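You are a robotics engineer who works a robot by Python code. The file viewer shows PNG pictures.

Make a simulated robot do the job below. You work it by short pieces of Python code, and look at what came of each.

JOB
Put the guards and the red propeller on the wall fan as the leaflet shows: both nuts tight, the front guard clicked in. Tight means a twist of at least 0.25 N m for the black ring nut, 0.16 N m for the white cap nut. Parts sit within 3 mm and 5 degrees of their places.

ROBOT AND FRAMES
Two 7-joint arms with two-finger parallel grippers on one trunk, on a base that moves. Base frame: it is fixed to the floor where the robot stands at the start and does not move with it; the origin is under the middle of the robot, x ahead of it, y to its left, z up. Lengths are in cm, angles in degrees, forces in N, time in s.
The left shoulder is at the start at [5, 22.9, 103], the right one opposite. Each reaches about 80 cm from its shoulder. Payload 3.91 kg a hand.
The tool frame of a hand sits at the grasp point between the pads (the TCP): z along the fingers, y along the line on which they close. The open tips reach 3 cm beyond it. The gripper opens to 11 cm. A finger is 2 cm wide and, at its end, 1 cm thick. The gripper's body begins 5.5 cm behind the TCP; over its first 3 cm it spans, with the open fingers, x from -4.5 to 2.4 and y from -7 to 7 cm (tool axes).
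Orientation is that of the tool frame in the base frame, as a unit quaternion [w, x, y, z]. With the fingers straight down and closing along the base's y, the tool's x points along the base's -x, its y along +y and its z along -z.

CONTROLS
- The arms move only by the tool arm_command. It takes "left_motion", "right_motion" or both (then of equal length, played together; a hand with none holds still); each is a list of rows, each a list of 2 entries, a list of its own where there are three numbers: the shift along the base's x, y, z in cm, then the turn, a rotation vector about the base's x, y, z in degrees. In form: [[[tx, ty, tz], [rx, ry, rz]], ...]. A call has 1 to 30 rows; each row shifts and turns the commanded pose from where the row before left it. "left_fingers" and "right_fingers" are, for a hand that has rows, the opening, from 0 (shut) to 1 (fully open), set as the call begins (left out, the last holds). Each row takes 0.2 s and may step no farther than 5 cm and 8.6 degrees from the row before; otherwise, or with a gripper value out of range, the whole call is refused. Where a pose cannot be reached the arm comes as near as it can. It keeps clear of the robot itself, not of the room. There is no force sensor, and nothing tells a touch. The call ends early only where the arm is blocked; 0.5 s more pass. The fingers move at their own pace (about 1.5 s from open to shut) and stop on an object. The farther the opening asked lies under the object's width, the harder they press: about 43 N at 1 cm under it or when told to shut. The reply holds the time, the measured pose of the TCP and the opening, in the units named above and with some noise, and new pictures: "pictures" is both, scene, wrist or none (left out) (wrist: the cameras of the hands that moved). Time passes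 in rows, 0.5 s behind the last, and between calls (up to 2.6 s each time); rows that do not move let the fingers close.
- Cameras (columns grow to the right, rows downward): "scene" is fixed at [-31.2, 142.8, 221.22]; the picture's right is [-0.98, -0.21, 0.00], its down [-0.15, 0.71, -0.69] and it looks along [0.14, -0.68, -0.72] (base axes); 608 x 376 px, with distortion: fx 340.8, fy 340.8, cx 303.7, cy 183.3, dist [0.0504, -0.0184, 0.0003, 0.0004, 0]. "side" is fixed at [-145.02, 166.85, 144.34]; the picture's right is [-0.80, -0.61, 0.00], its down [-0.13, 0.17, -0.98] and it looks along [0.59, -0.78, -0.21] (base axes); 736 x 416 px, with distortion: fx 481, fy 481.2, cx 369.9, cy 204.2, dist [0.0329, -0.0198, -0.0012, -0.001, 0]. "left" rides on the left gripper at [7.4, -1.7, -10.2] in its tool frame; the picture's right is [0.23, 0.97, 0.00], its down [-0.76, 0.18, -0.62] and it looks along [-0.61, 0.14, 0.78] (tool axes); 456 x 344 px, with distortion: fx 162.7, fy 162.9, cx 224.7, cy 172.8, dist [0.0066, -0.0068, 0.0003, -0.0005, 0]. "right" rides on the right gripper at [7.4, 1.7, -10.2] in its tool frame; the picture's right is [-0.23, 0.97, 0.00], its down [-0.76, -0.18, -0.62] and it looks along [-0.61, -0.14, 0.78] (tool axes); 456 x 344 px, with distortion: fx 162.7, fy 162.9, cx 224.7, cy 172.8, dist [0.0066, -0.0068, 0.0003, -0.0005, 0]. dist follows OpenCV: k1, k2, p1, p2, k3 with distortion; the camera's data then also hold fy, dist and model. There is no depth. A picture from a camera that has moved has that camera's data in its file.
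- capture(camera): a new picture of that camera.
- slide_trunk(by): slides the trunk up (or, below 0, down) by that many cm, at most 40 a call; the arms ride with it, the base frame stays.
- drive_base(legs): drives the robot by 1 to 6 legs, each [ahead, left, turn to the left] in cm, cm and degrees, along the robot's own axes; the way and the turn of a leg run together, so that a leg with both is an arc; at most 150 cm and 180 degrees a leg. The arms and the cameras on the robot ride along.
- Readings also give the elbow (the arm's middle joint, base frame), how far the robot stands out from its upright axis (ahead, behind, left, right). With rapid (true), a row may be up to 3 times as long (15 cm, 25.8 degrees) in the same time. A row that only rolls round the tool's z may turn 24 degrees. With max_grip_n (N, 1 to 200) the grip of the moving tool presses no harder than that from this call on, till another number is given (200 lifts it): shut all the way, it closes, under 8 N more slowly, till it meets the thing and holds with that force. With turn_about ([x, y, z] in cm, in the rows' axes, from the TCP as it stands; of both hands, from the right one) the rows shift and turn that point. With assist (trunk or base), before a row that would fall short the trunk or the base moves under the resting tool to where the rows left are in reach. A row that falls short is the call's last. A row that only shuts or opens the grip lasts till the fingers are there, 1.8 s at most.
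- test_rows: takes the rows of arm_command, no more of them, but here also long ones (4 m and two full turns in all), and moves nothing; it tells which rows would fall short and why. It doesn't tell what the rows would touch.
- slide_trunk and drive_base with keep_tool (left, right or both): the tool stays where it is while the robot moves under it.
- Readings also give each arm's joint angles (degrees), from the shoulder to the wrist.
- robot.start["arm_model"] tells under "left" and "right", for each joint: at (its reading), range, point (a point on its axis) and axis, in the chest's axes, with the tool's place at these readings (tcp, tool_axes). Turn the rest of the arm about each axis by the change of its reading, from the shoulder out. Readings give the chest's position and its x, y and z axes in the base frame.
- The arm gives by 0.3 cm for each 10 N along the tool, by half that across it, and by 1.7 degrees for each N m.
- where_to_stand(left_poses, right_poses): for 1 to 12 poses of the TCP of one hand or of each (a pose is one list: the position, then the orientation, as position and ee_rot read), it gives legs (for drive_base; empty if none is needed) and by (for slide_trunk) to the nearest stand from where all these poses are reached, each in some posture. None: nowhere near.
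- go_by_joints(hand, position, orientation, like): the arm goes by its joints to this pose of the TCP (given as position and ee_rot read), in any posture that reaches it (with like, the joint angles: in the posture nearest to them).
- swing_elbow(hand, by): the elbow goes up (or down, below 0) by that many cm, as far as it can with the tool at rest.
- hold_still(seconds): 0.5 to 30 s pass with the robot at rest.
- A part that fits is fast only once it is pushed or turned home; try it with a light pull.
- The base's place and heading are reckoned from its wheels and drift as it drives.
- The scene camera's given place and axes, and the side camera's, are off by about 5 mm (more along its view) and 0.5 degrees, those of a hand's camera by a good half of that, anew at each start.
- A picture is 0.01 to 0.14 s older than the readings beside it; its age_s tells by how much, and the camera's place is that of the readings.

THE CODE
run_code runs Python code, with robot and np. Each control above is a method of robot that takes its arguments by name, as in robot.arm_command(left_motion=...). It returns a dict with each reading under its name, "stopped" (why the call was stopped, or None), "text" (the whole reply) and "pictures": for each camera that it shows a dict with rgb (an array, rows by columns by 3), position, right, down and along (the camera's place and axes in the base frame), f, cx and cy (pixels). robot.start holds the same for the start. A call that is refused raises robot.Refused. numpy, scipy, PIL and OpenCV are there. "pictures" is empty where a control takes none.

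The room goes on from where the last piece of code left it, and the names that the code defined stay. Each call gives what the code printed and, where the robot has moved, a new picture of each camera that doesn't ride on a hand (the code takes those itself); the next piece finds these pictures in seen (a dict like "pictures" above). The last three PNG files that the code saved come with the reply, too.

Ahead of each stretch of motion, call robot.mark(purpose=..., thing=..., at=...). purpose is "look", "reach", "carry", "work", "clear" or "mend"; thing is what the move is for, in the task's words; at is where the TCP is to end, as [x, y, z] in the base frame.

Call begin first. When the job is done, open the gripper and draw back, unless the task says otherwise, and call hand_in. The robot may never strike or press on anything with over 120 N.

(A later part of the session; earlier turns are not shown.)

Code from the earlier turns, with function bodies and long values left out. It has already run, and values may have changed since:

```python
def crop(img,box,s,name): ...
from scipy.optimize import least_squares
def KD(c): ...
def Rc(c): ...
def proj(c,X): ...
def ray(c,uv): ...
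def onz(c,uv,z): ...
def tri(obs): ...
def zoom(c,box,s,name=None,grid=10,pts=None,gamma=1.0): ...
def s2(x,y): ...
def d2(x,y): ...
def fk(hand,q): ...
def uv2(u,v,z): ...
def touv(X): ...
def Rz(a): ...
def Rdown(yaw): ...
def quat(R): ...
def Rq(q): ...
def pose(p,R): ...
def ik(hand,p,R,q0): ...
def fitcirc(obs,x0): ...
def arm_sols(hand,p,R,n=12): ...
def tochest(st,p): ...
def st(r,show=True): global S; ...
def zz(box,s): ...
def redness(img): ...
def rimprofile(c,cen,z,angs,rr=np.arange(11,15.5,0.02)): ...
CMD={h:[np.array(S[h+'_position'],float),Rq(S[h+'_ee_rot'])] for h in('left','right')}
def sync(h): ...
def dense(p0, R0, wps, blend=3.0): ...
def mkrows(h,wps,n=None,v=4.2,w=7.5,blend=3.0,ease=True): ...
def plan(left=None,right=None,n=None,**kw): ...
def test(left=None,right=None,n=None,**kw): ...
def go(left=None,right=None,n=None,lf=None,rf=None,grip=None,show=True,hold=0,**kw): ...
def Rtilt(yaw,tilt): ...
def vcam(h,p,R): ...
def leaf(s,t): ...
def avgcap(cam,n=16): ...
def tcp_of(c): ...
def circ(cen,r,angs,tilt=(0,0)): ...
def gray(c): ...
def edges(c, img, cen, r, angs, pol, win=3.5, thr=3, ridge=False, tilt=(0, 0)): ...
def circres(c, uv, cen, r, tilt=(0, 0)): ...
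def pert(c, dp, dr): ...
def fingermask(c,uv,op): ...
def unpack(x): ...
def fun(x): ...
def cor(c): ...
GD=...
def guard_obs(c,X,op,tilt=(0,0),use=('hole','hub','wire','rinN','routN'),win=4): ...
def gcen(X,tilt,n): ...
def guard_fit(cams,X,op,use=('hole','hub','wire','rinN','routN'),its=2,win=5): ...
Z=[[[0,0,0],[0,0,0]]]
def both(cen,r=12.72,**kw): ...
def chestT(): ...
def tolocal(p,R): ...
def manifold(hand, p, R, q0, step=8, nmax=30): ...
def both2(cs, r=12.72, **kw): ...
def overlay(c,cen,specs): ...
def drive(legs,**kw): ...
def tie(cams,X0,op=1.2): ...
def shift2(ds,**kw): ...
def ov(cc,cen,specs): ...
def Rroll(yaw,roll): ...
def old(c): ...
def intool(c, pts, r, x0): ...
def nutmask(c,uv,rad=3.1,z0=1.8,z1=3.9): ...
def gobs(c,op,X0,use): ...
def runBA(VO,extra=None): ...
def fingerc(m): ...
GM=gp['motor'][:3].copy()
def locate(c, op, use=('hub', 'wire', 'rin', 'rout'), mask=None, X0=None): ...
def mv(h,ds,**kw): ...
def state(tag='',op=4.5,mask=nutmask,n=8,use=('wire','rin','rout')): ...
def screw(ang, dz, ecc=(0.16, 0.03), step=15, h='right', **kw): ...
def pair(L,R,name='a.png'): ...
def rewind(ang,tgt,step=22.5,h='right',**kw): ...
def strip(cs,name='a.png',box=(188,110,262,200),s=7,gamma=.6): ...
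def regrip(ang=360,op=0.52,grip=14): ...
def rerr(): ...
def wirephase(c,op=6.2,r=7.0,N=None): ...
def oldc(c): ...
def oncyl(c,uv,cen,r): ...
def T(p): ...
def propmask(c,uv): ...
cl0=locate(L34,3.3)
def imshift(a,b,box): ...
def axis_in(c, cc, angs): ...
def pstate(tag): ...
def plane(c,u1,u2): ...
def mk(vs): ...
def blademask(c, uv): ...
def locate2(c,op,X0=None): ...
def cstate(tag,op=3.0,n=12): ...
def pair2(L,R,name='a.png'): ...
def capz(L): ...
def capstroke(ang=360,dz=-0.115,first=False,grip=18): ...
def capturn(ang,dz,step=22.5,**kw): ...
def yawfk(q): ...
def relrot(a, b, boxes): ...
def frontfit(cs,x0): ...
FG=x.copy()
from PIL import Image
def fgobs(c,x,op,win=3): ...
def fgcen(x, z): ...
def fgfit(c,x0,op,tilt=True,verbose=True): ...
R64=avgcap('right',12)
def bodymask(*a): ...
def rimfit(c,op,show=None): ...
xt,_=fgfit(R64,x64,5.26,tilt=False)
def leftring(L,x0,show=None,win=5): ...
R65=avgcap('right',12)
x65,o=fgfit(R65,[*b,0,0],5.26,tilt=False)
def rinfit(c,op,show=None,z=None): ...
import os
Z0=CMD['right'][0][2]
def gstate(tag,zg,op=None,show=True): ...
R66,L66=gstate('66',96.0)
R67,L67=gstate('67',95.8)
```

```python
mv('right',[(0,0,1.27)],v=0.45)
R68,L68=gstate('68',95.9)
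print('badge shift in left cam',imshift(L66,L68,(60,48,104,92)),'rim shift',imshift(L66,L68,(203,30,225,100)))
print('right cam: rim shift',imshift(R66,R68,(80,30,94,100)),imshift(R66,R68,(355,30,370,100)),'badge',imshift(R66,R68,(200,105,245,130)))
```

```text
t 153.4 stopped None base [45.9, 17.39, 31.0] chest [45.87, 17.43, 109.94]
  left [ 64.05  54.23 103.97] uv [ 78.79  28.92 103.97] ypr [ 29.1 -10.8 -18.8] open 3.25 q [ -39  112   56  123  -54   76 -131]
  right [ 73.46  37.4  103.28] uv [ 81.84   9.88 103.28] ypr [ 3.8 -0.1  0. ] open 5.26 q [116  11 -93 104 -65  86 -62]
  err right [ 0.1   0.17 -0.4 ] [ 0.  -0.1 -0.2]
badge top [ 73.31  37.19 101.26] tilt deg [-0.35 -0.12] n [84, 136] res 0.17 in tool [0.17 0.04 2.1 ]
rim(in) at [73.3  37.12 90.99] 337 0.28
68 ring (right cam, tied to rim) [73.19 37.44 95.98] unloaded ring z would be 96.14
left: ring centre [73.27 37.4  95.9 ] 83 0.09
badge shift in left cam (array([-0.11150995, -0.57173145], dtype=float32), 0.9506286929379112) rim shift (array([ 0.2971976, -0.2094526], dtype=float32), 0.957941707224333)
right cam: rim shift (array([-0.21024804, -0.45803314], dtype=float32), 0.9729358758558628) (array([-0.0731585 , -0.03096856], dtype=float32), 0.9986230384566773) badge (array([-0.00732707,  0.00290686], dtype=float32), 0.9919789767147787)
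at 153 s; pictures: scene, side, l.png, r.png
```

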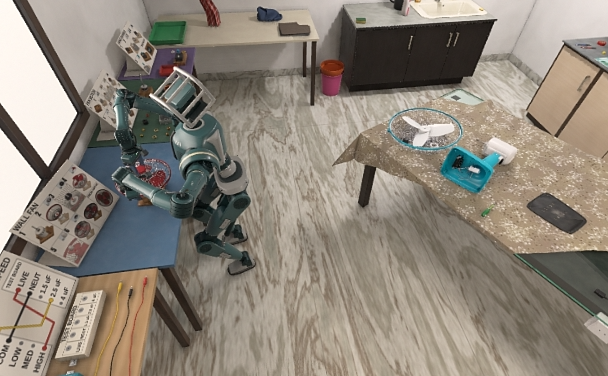

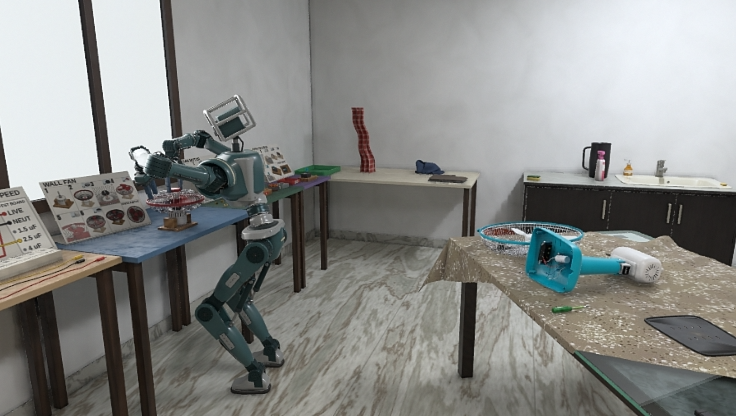

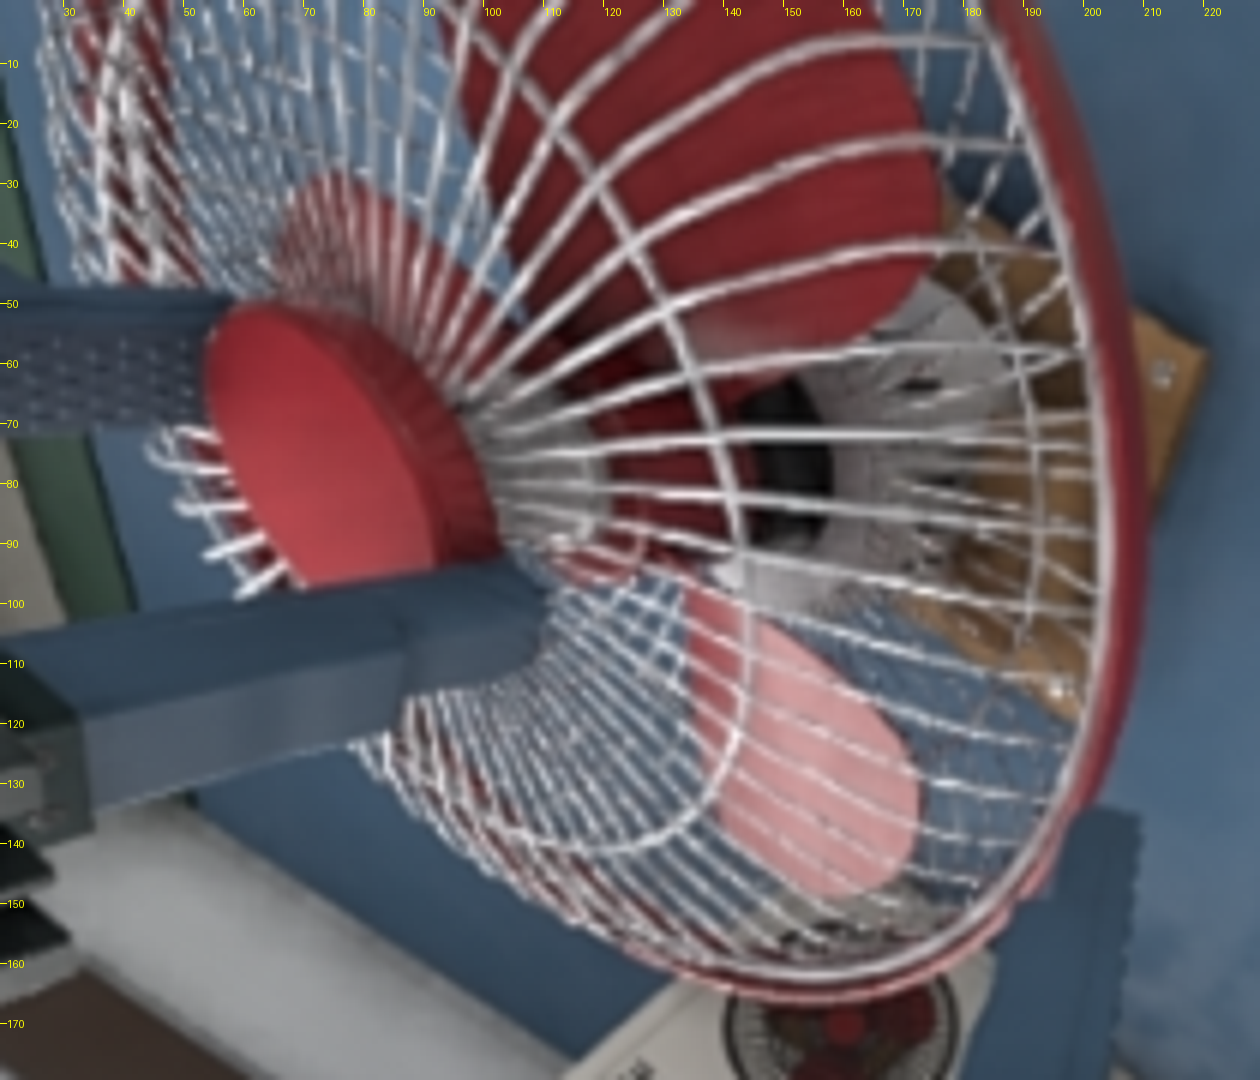

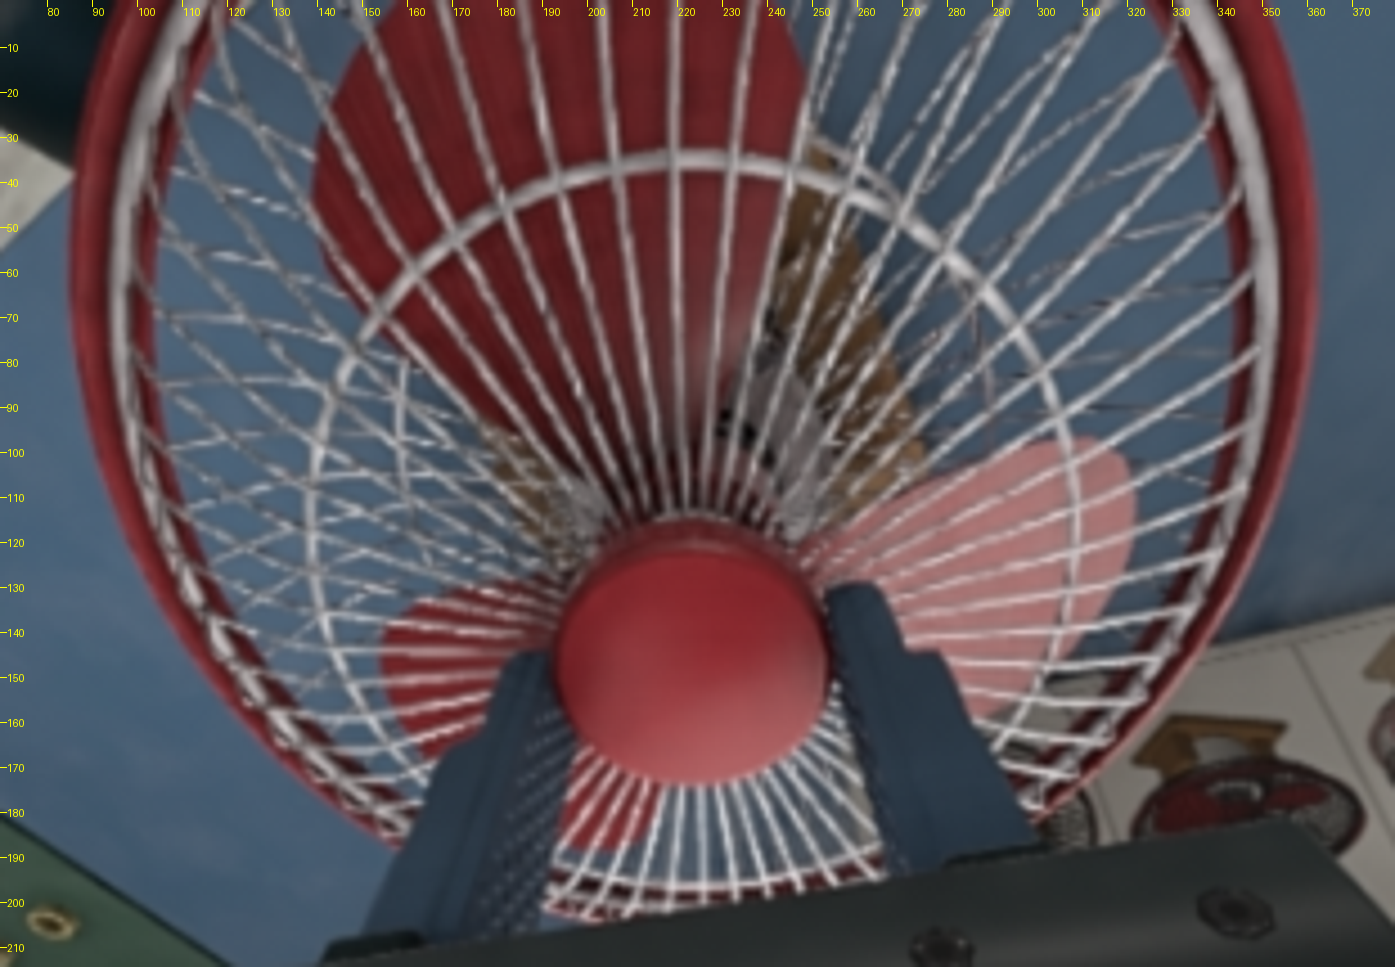

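```python
robot.mark(purpose='clear',thing='front guard',at=[73.4,37.4,110.5])
rows=[[[0,0,-0.3],[0,0,0]]]+Z*3+[[[0,0,dz],[0,0,0]] for dz in(0.8,2.0,2.5,1.7)]
st(robot.arm_command(right_motion=rows,right_fingers=0.75))
CMD['right'][0]=CMD['right'][0]+np.sum([r[0] for r in rows],0)
print('err',(np.array(S['right_position'])-CMD['right'][0]).round(2))
R69=avgcap('right',12); L69=avgcap('left',12)
x,o=fgfit(R69,[73.3,37.25,101.26,0,0],S['right_opening'],tilt=True)
xr=rinfit(R69,S['right_opening'])
print('ring tied to rim',(fgcen(x,FG[2])-xr+GM).round(2))
xl=leftring(L69,np.r_[GM[0],GM[1],95.9+5.38,0,0],None,win=3.5)
print('badge shift in left cam',imshift(L66,L69,(66,50,104,90)),'rim shift',imshift(L66,L69,(203,30,225,100)))
zoom(L69,(20,0,230,180),6,'l.png'); zoom(R69,(70,0,380,215),4.5,'r.png')
```

```text
t 155.6 stopped None base [45.9, 17.39, 31.0] chest [45.87, 17.43, 109.82]
  left [ 64.01  54.24 103.95] uv [ 78.75  28.94 103.95] ypr [ 29.1 -10.9 -18.8] open 3.25 q [ -39  112   57  123  -53   76 -131]
  right [ 73.42  37.52 110.45] uv [ 81.84  10.   110.45] ypr [ 3.8 -0.1  0. ] open 8.23 q [122  11 -88  97 -58  94 -65]
err [0.06 0.29 0.07]
badge top [ 73.31  37.34 101.13] tilt deg [ 0.14 -0.06] n [117, 161] res 0.2 in tool [ 0.18 -0.02  9.24]
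rim(in) at [73.3  37.33 90.79] 389 0.2
ring tied to rim [73.24 37.39 96.04]
left: ring centre [73.3  37.39 95.9 ] 83 0.1
badge shift in left cam (array([-0.02403983, -0.82172096], dtype=float32), 0.9059783409138488) rim shift (array([-0.04866828, -0.06974718], dtype=float32), 0.989602936235968)
at 156 s; pictures: scene, side, l.png, r.png
```

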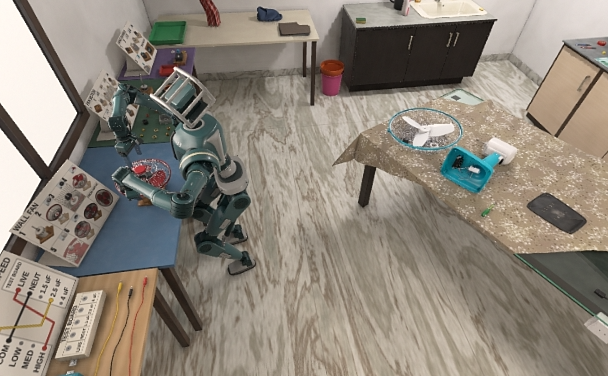

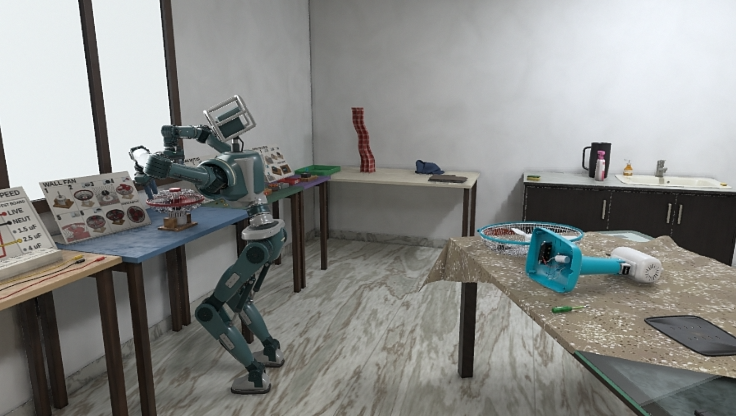

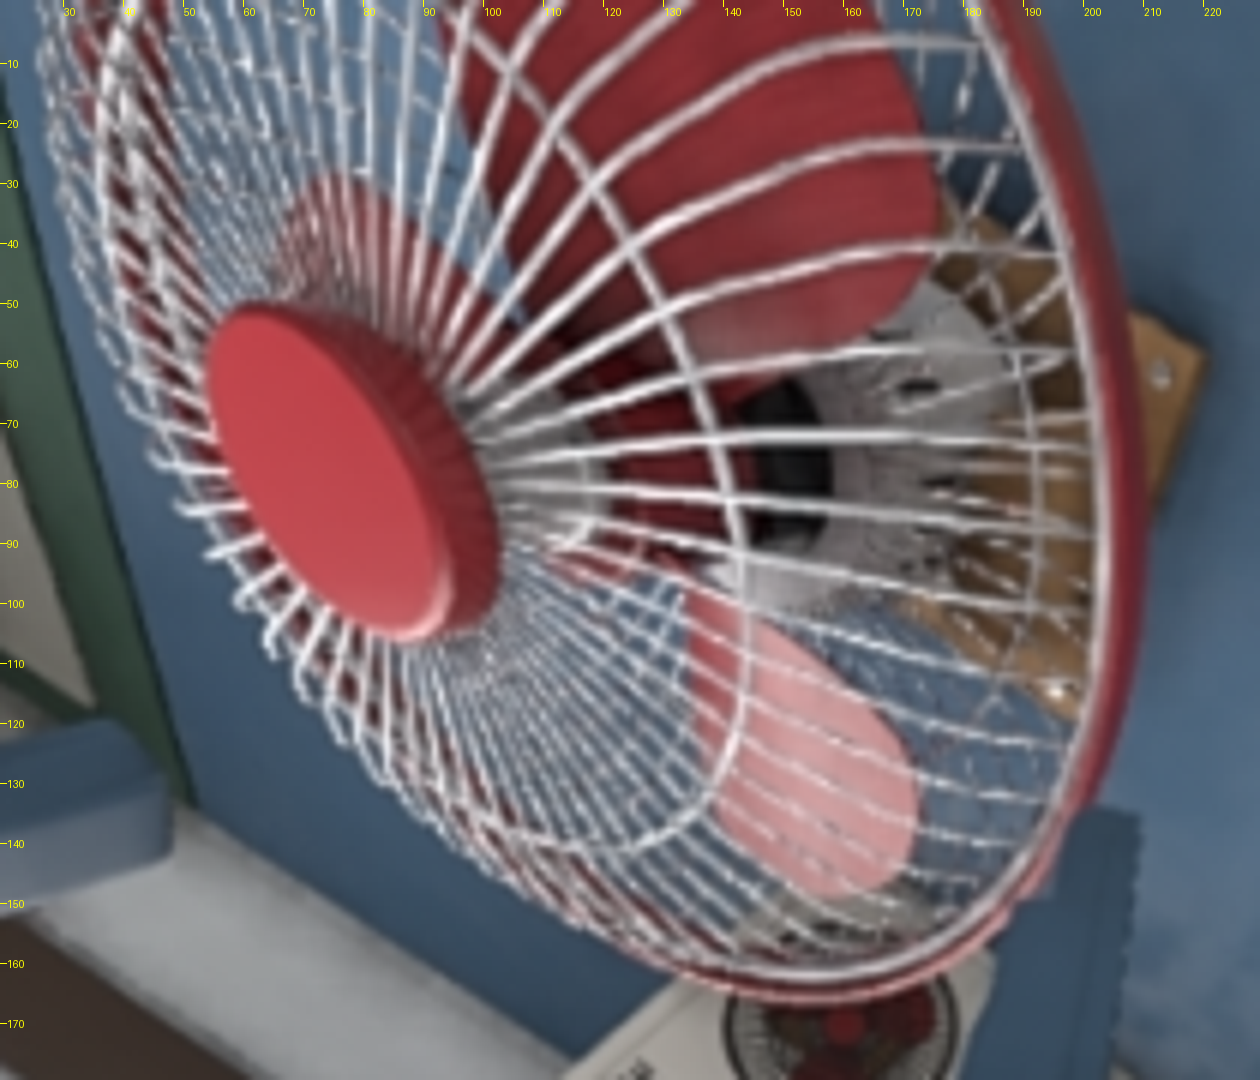

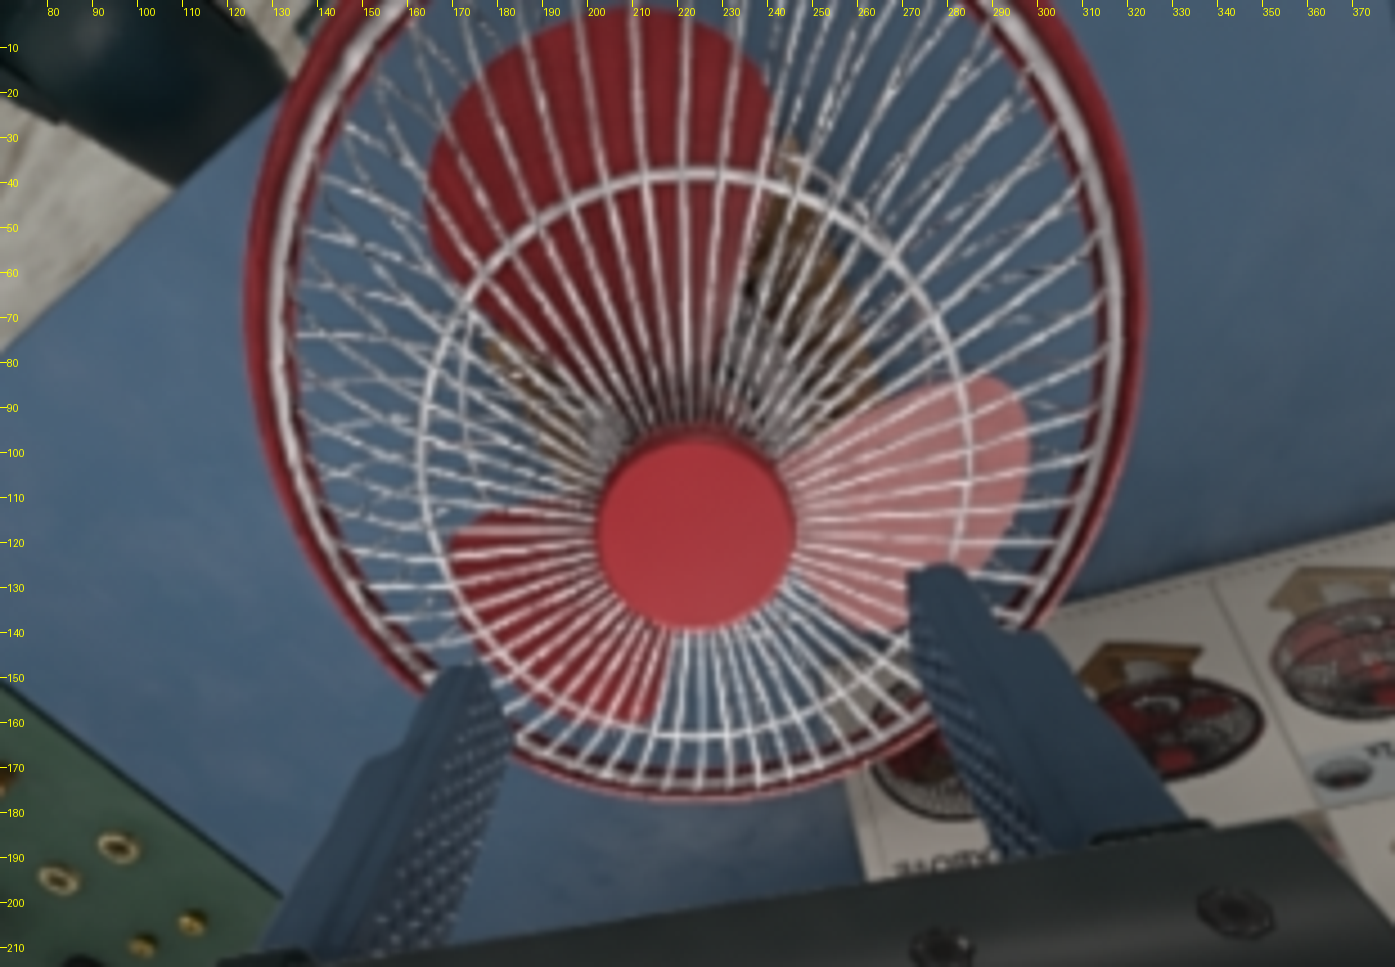

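```python
pr=CMD['right'][0]+[6,-17,2]; pl=CMD['left'][0]+[-2,8,5]
Wr=[(pr,CMD['right'][1])]; Wl=[(pl,CMD['left'][1])]
print(CMD['left'][0],S['left_position'])
W_,a=plan(left=Wl,right=Wr,v=3.0); t=robot.test_rows(**a)['text']; print(t)
if 'every row is in reach' in t:
    robot.mark(purpose='clear',thing='wall fan',at=[float(round(v,1)) for v in pr])
    go(left=Wl,right=Wr,v=3.0,lf=0.75,rf=1.0)
    R70=avgcap('right',8); L70=avgcap('left',8)
    zoom(R70,(0,0,456,344),3,'r.png',grid=0); zoom(L70,(0,0,456,344),3,'l.png',grid=0)
    c=avgcap('side',8); zoom(c,(100,140,280,260),6,'s.png',grid=0)
```

```text
[ 64.16144388  54.26121679 104.        ] [64.01, 54.24, 103.95]
every row is in reach
t 157.7 stopped None base [45.9, 17.39, 31.0] chest [45.87, 17.43, 109.86]
  left [ 61.91  62.18 109.17] uv [ 79.51  37.12 109.17] ypr [ 29.  -11.  -19.1] open 8.31 q [ -34  108   57  109  -51   92 -143]
  right [ 79.27  20.4  112.16] uv [ 81.45  -8.08 112.16] ypr [3.9 0.  0.1] open 10.99 q [124  44 -83 120 -53 103 -71]
  err left [-0.25 -0.08  0.17] [ 0.1  0.1 -0.2]
  err right [-0.09  0.17 -0.22] [ 0.1  0.  -0.1]
at 158 s; pictures: scene, side, r.png, l.png, s.png
```

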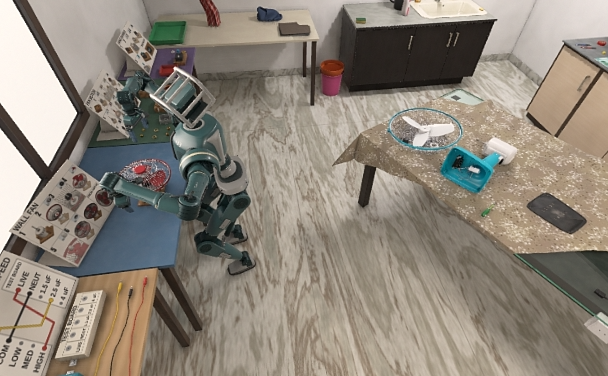

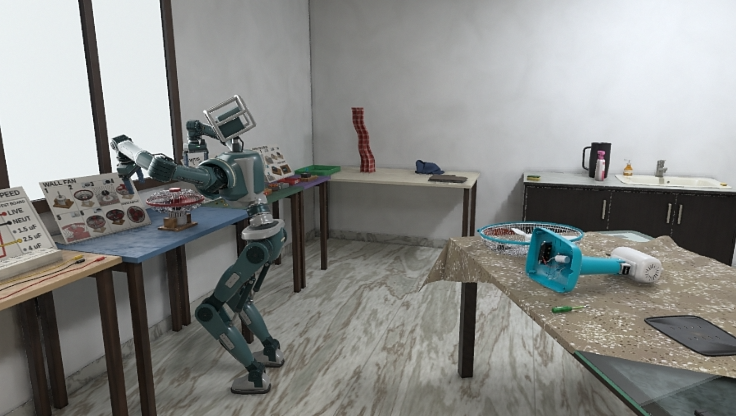

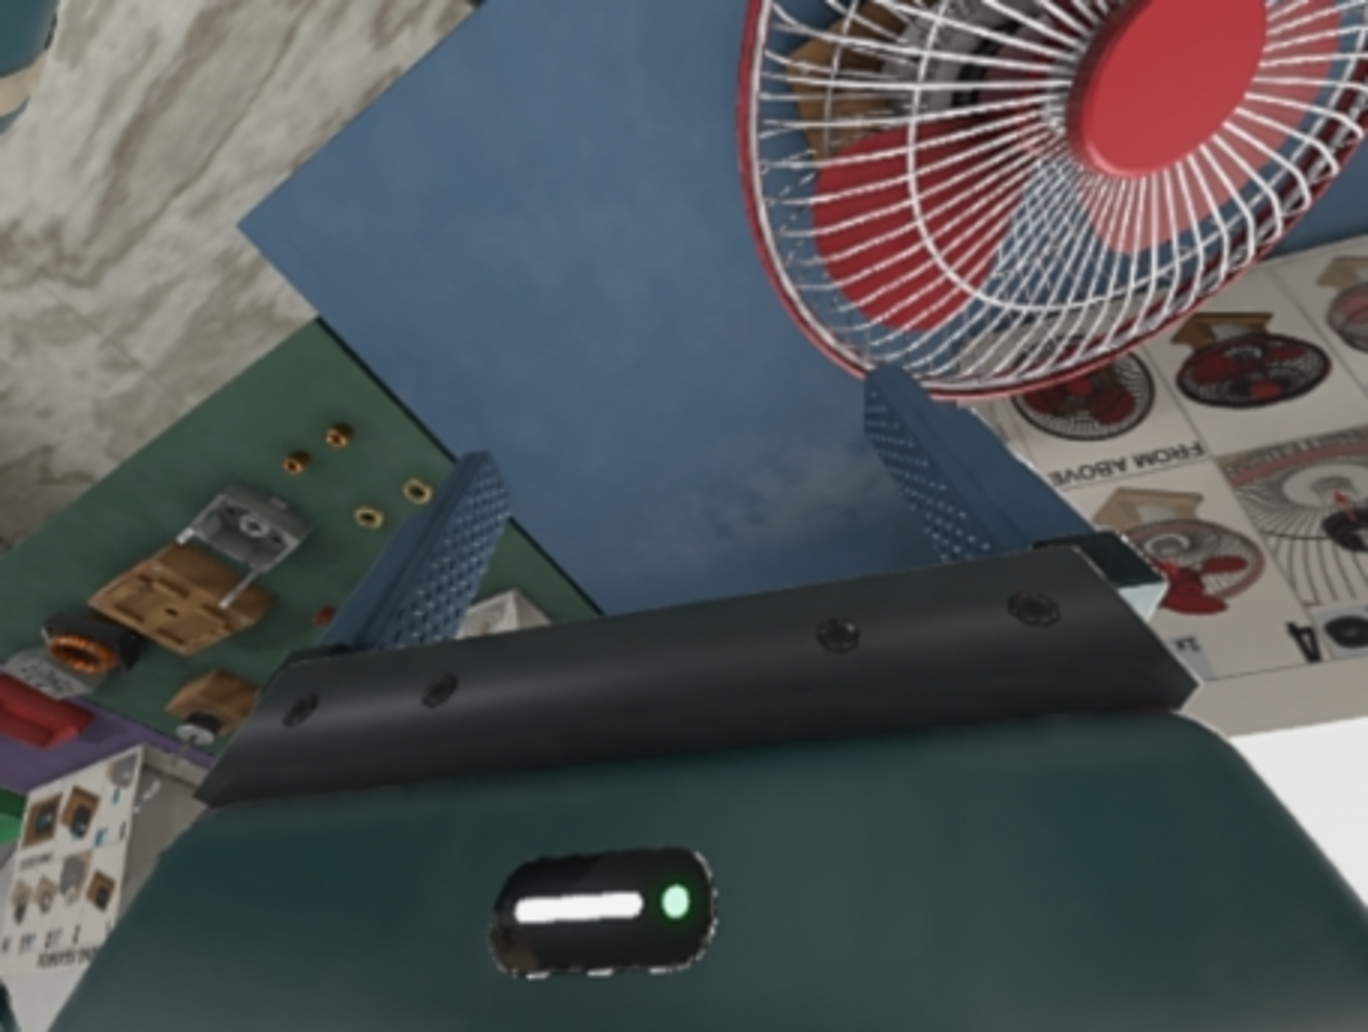

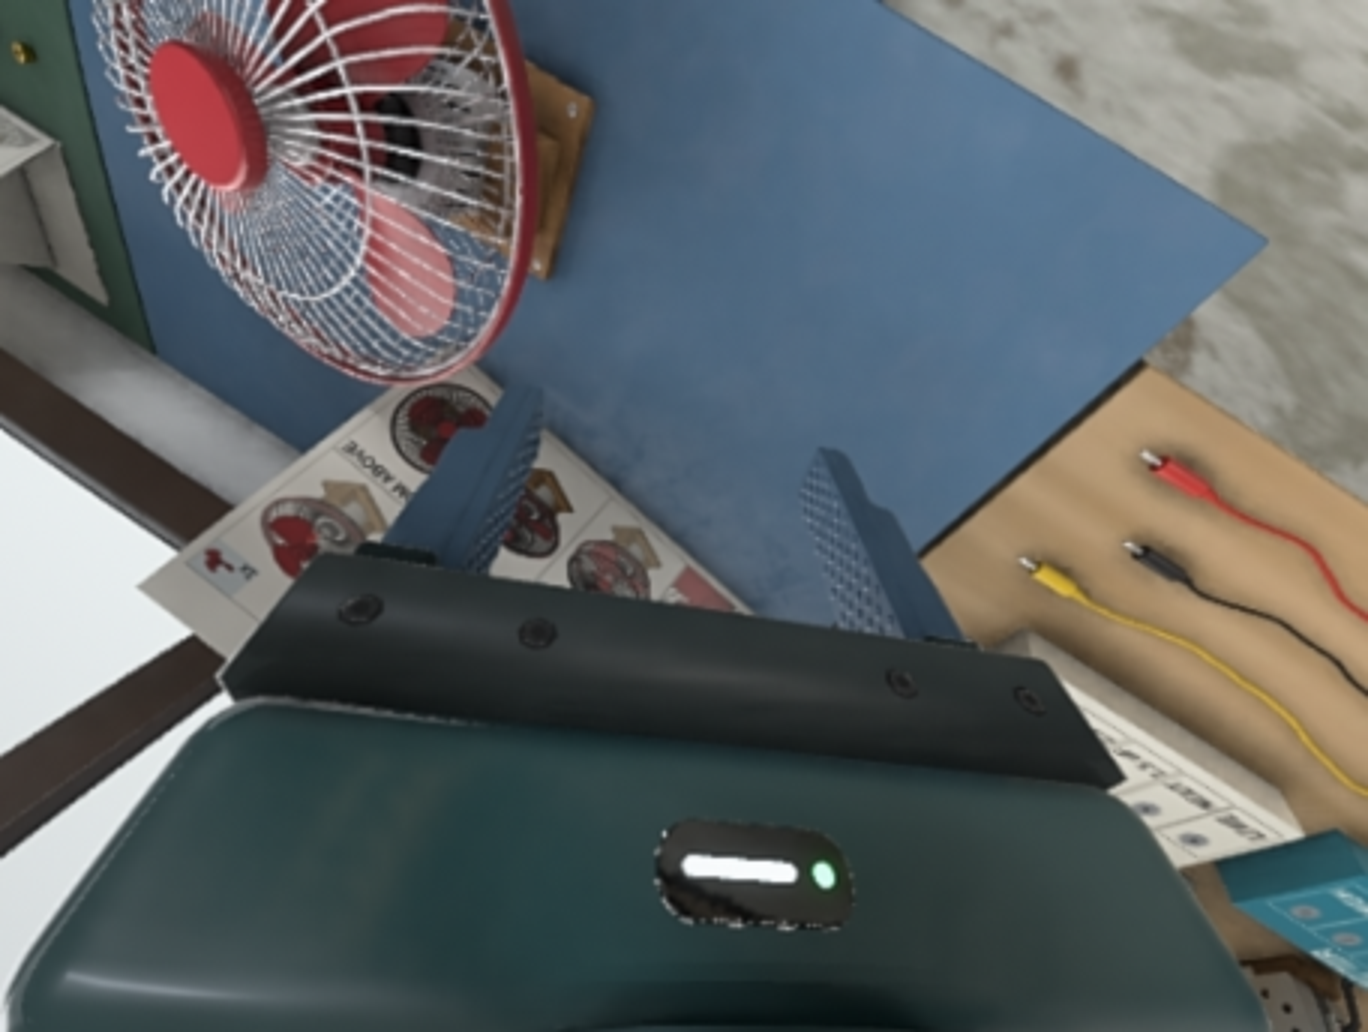

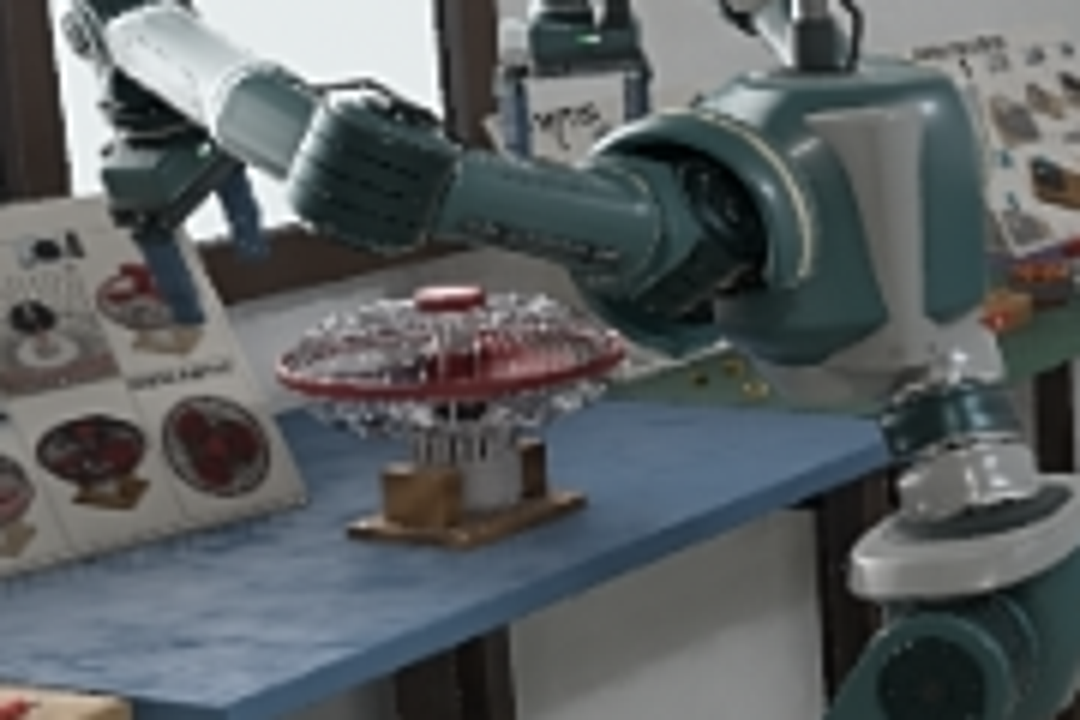

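Request:
hand_in()

```text
Handed in.
```

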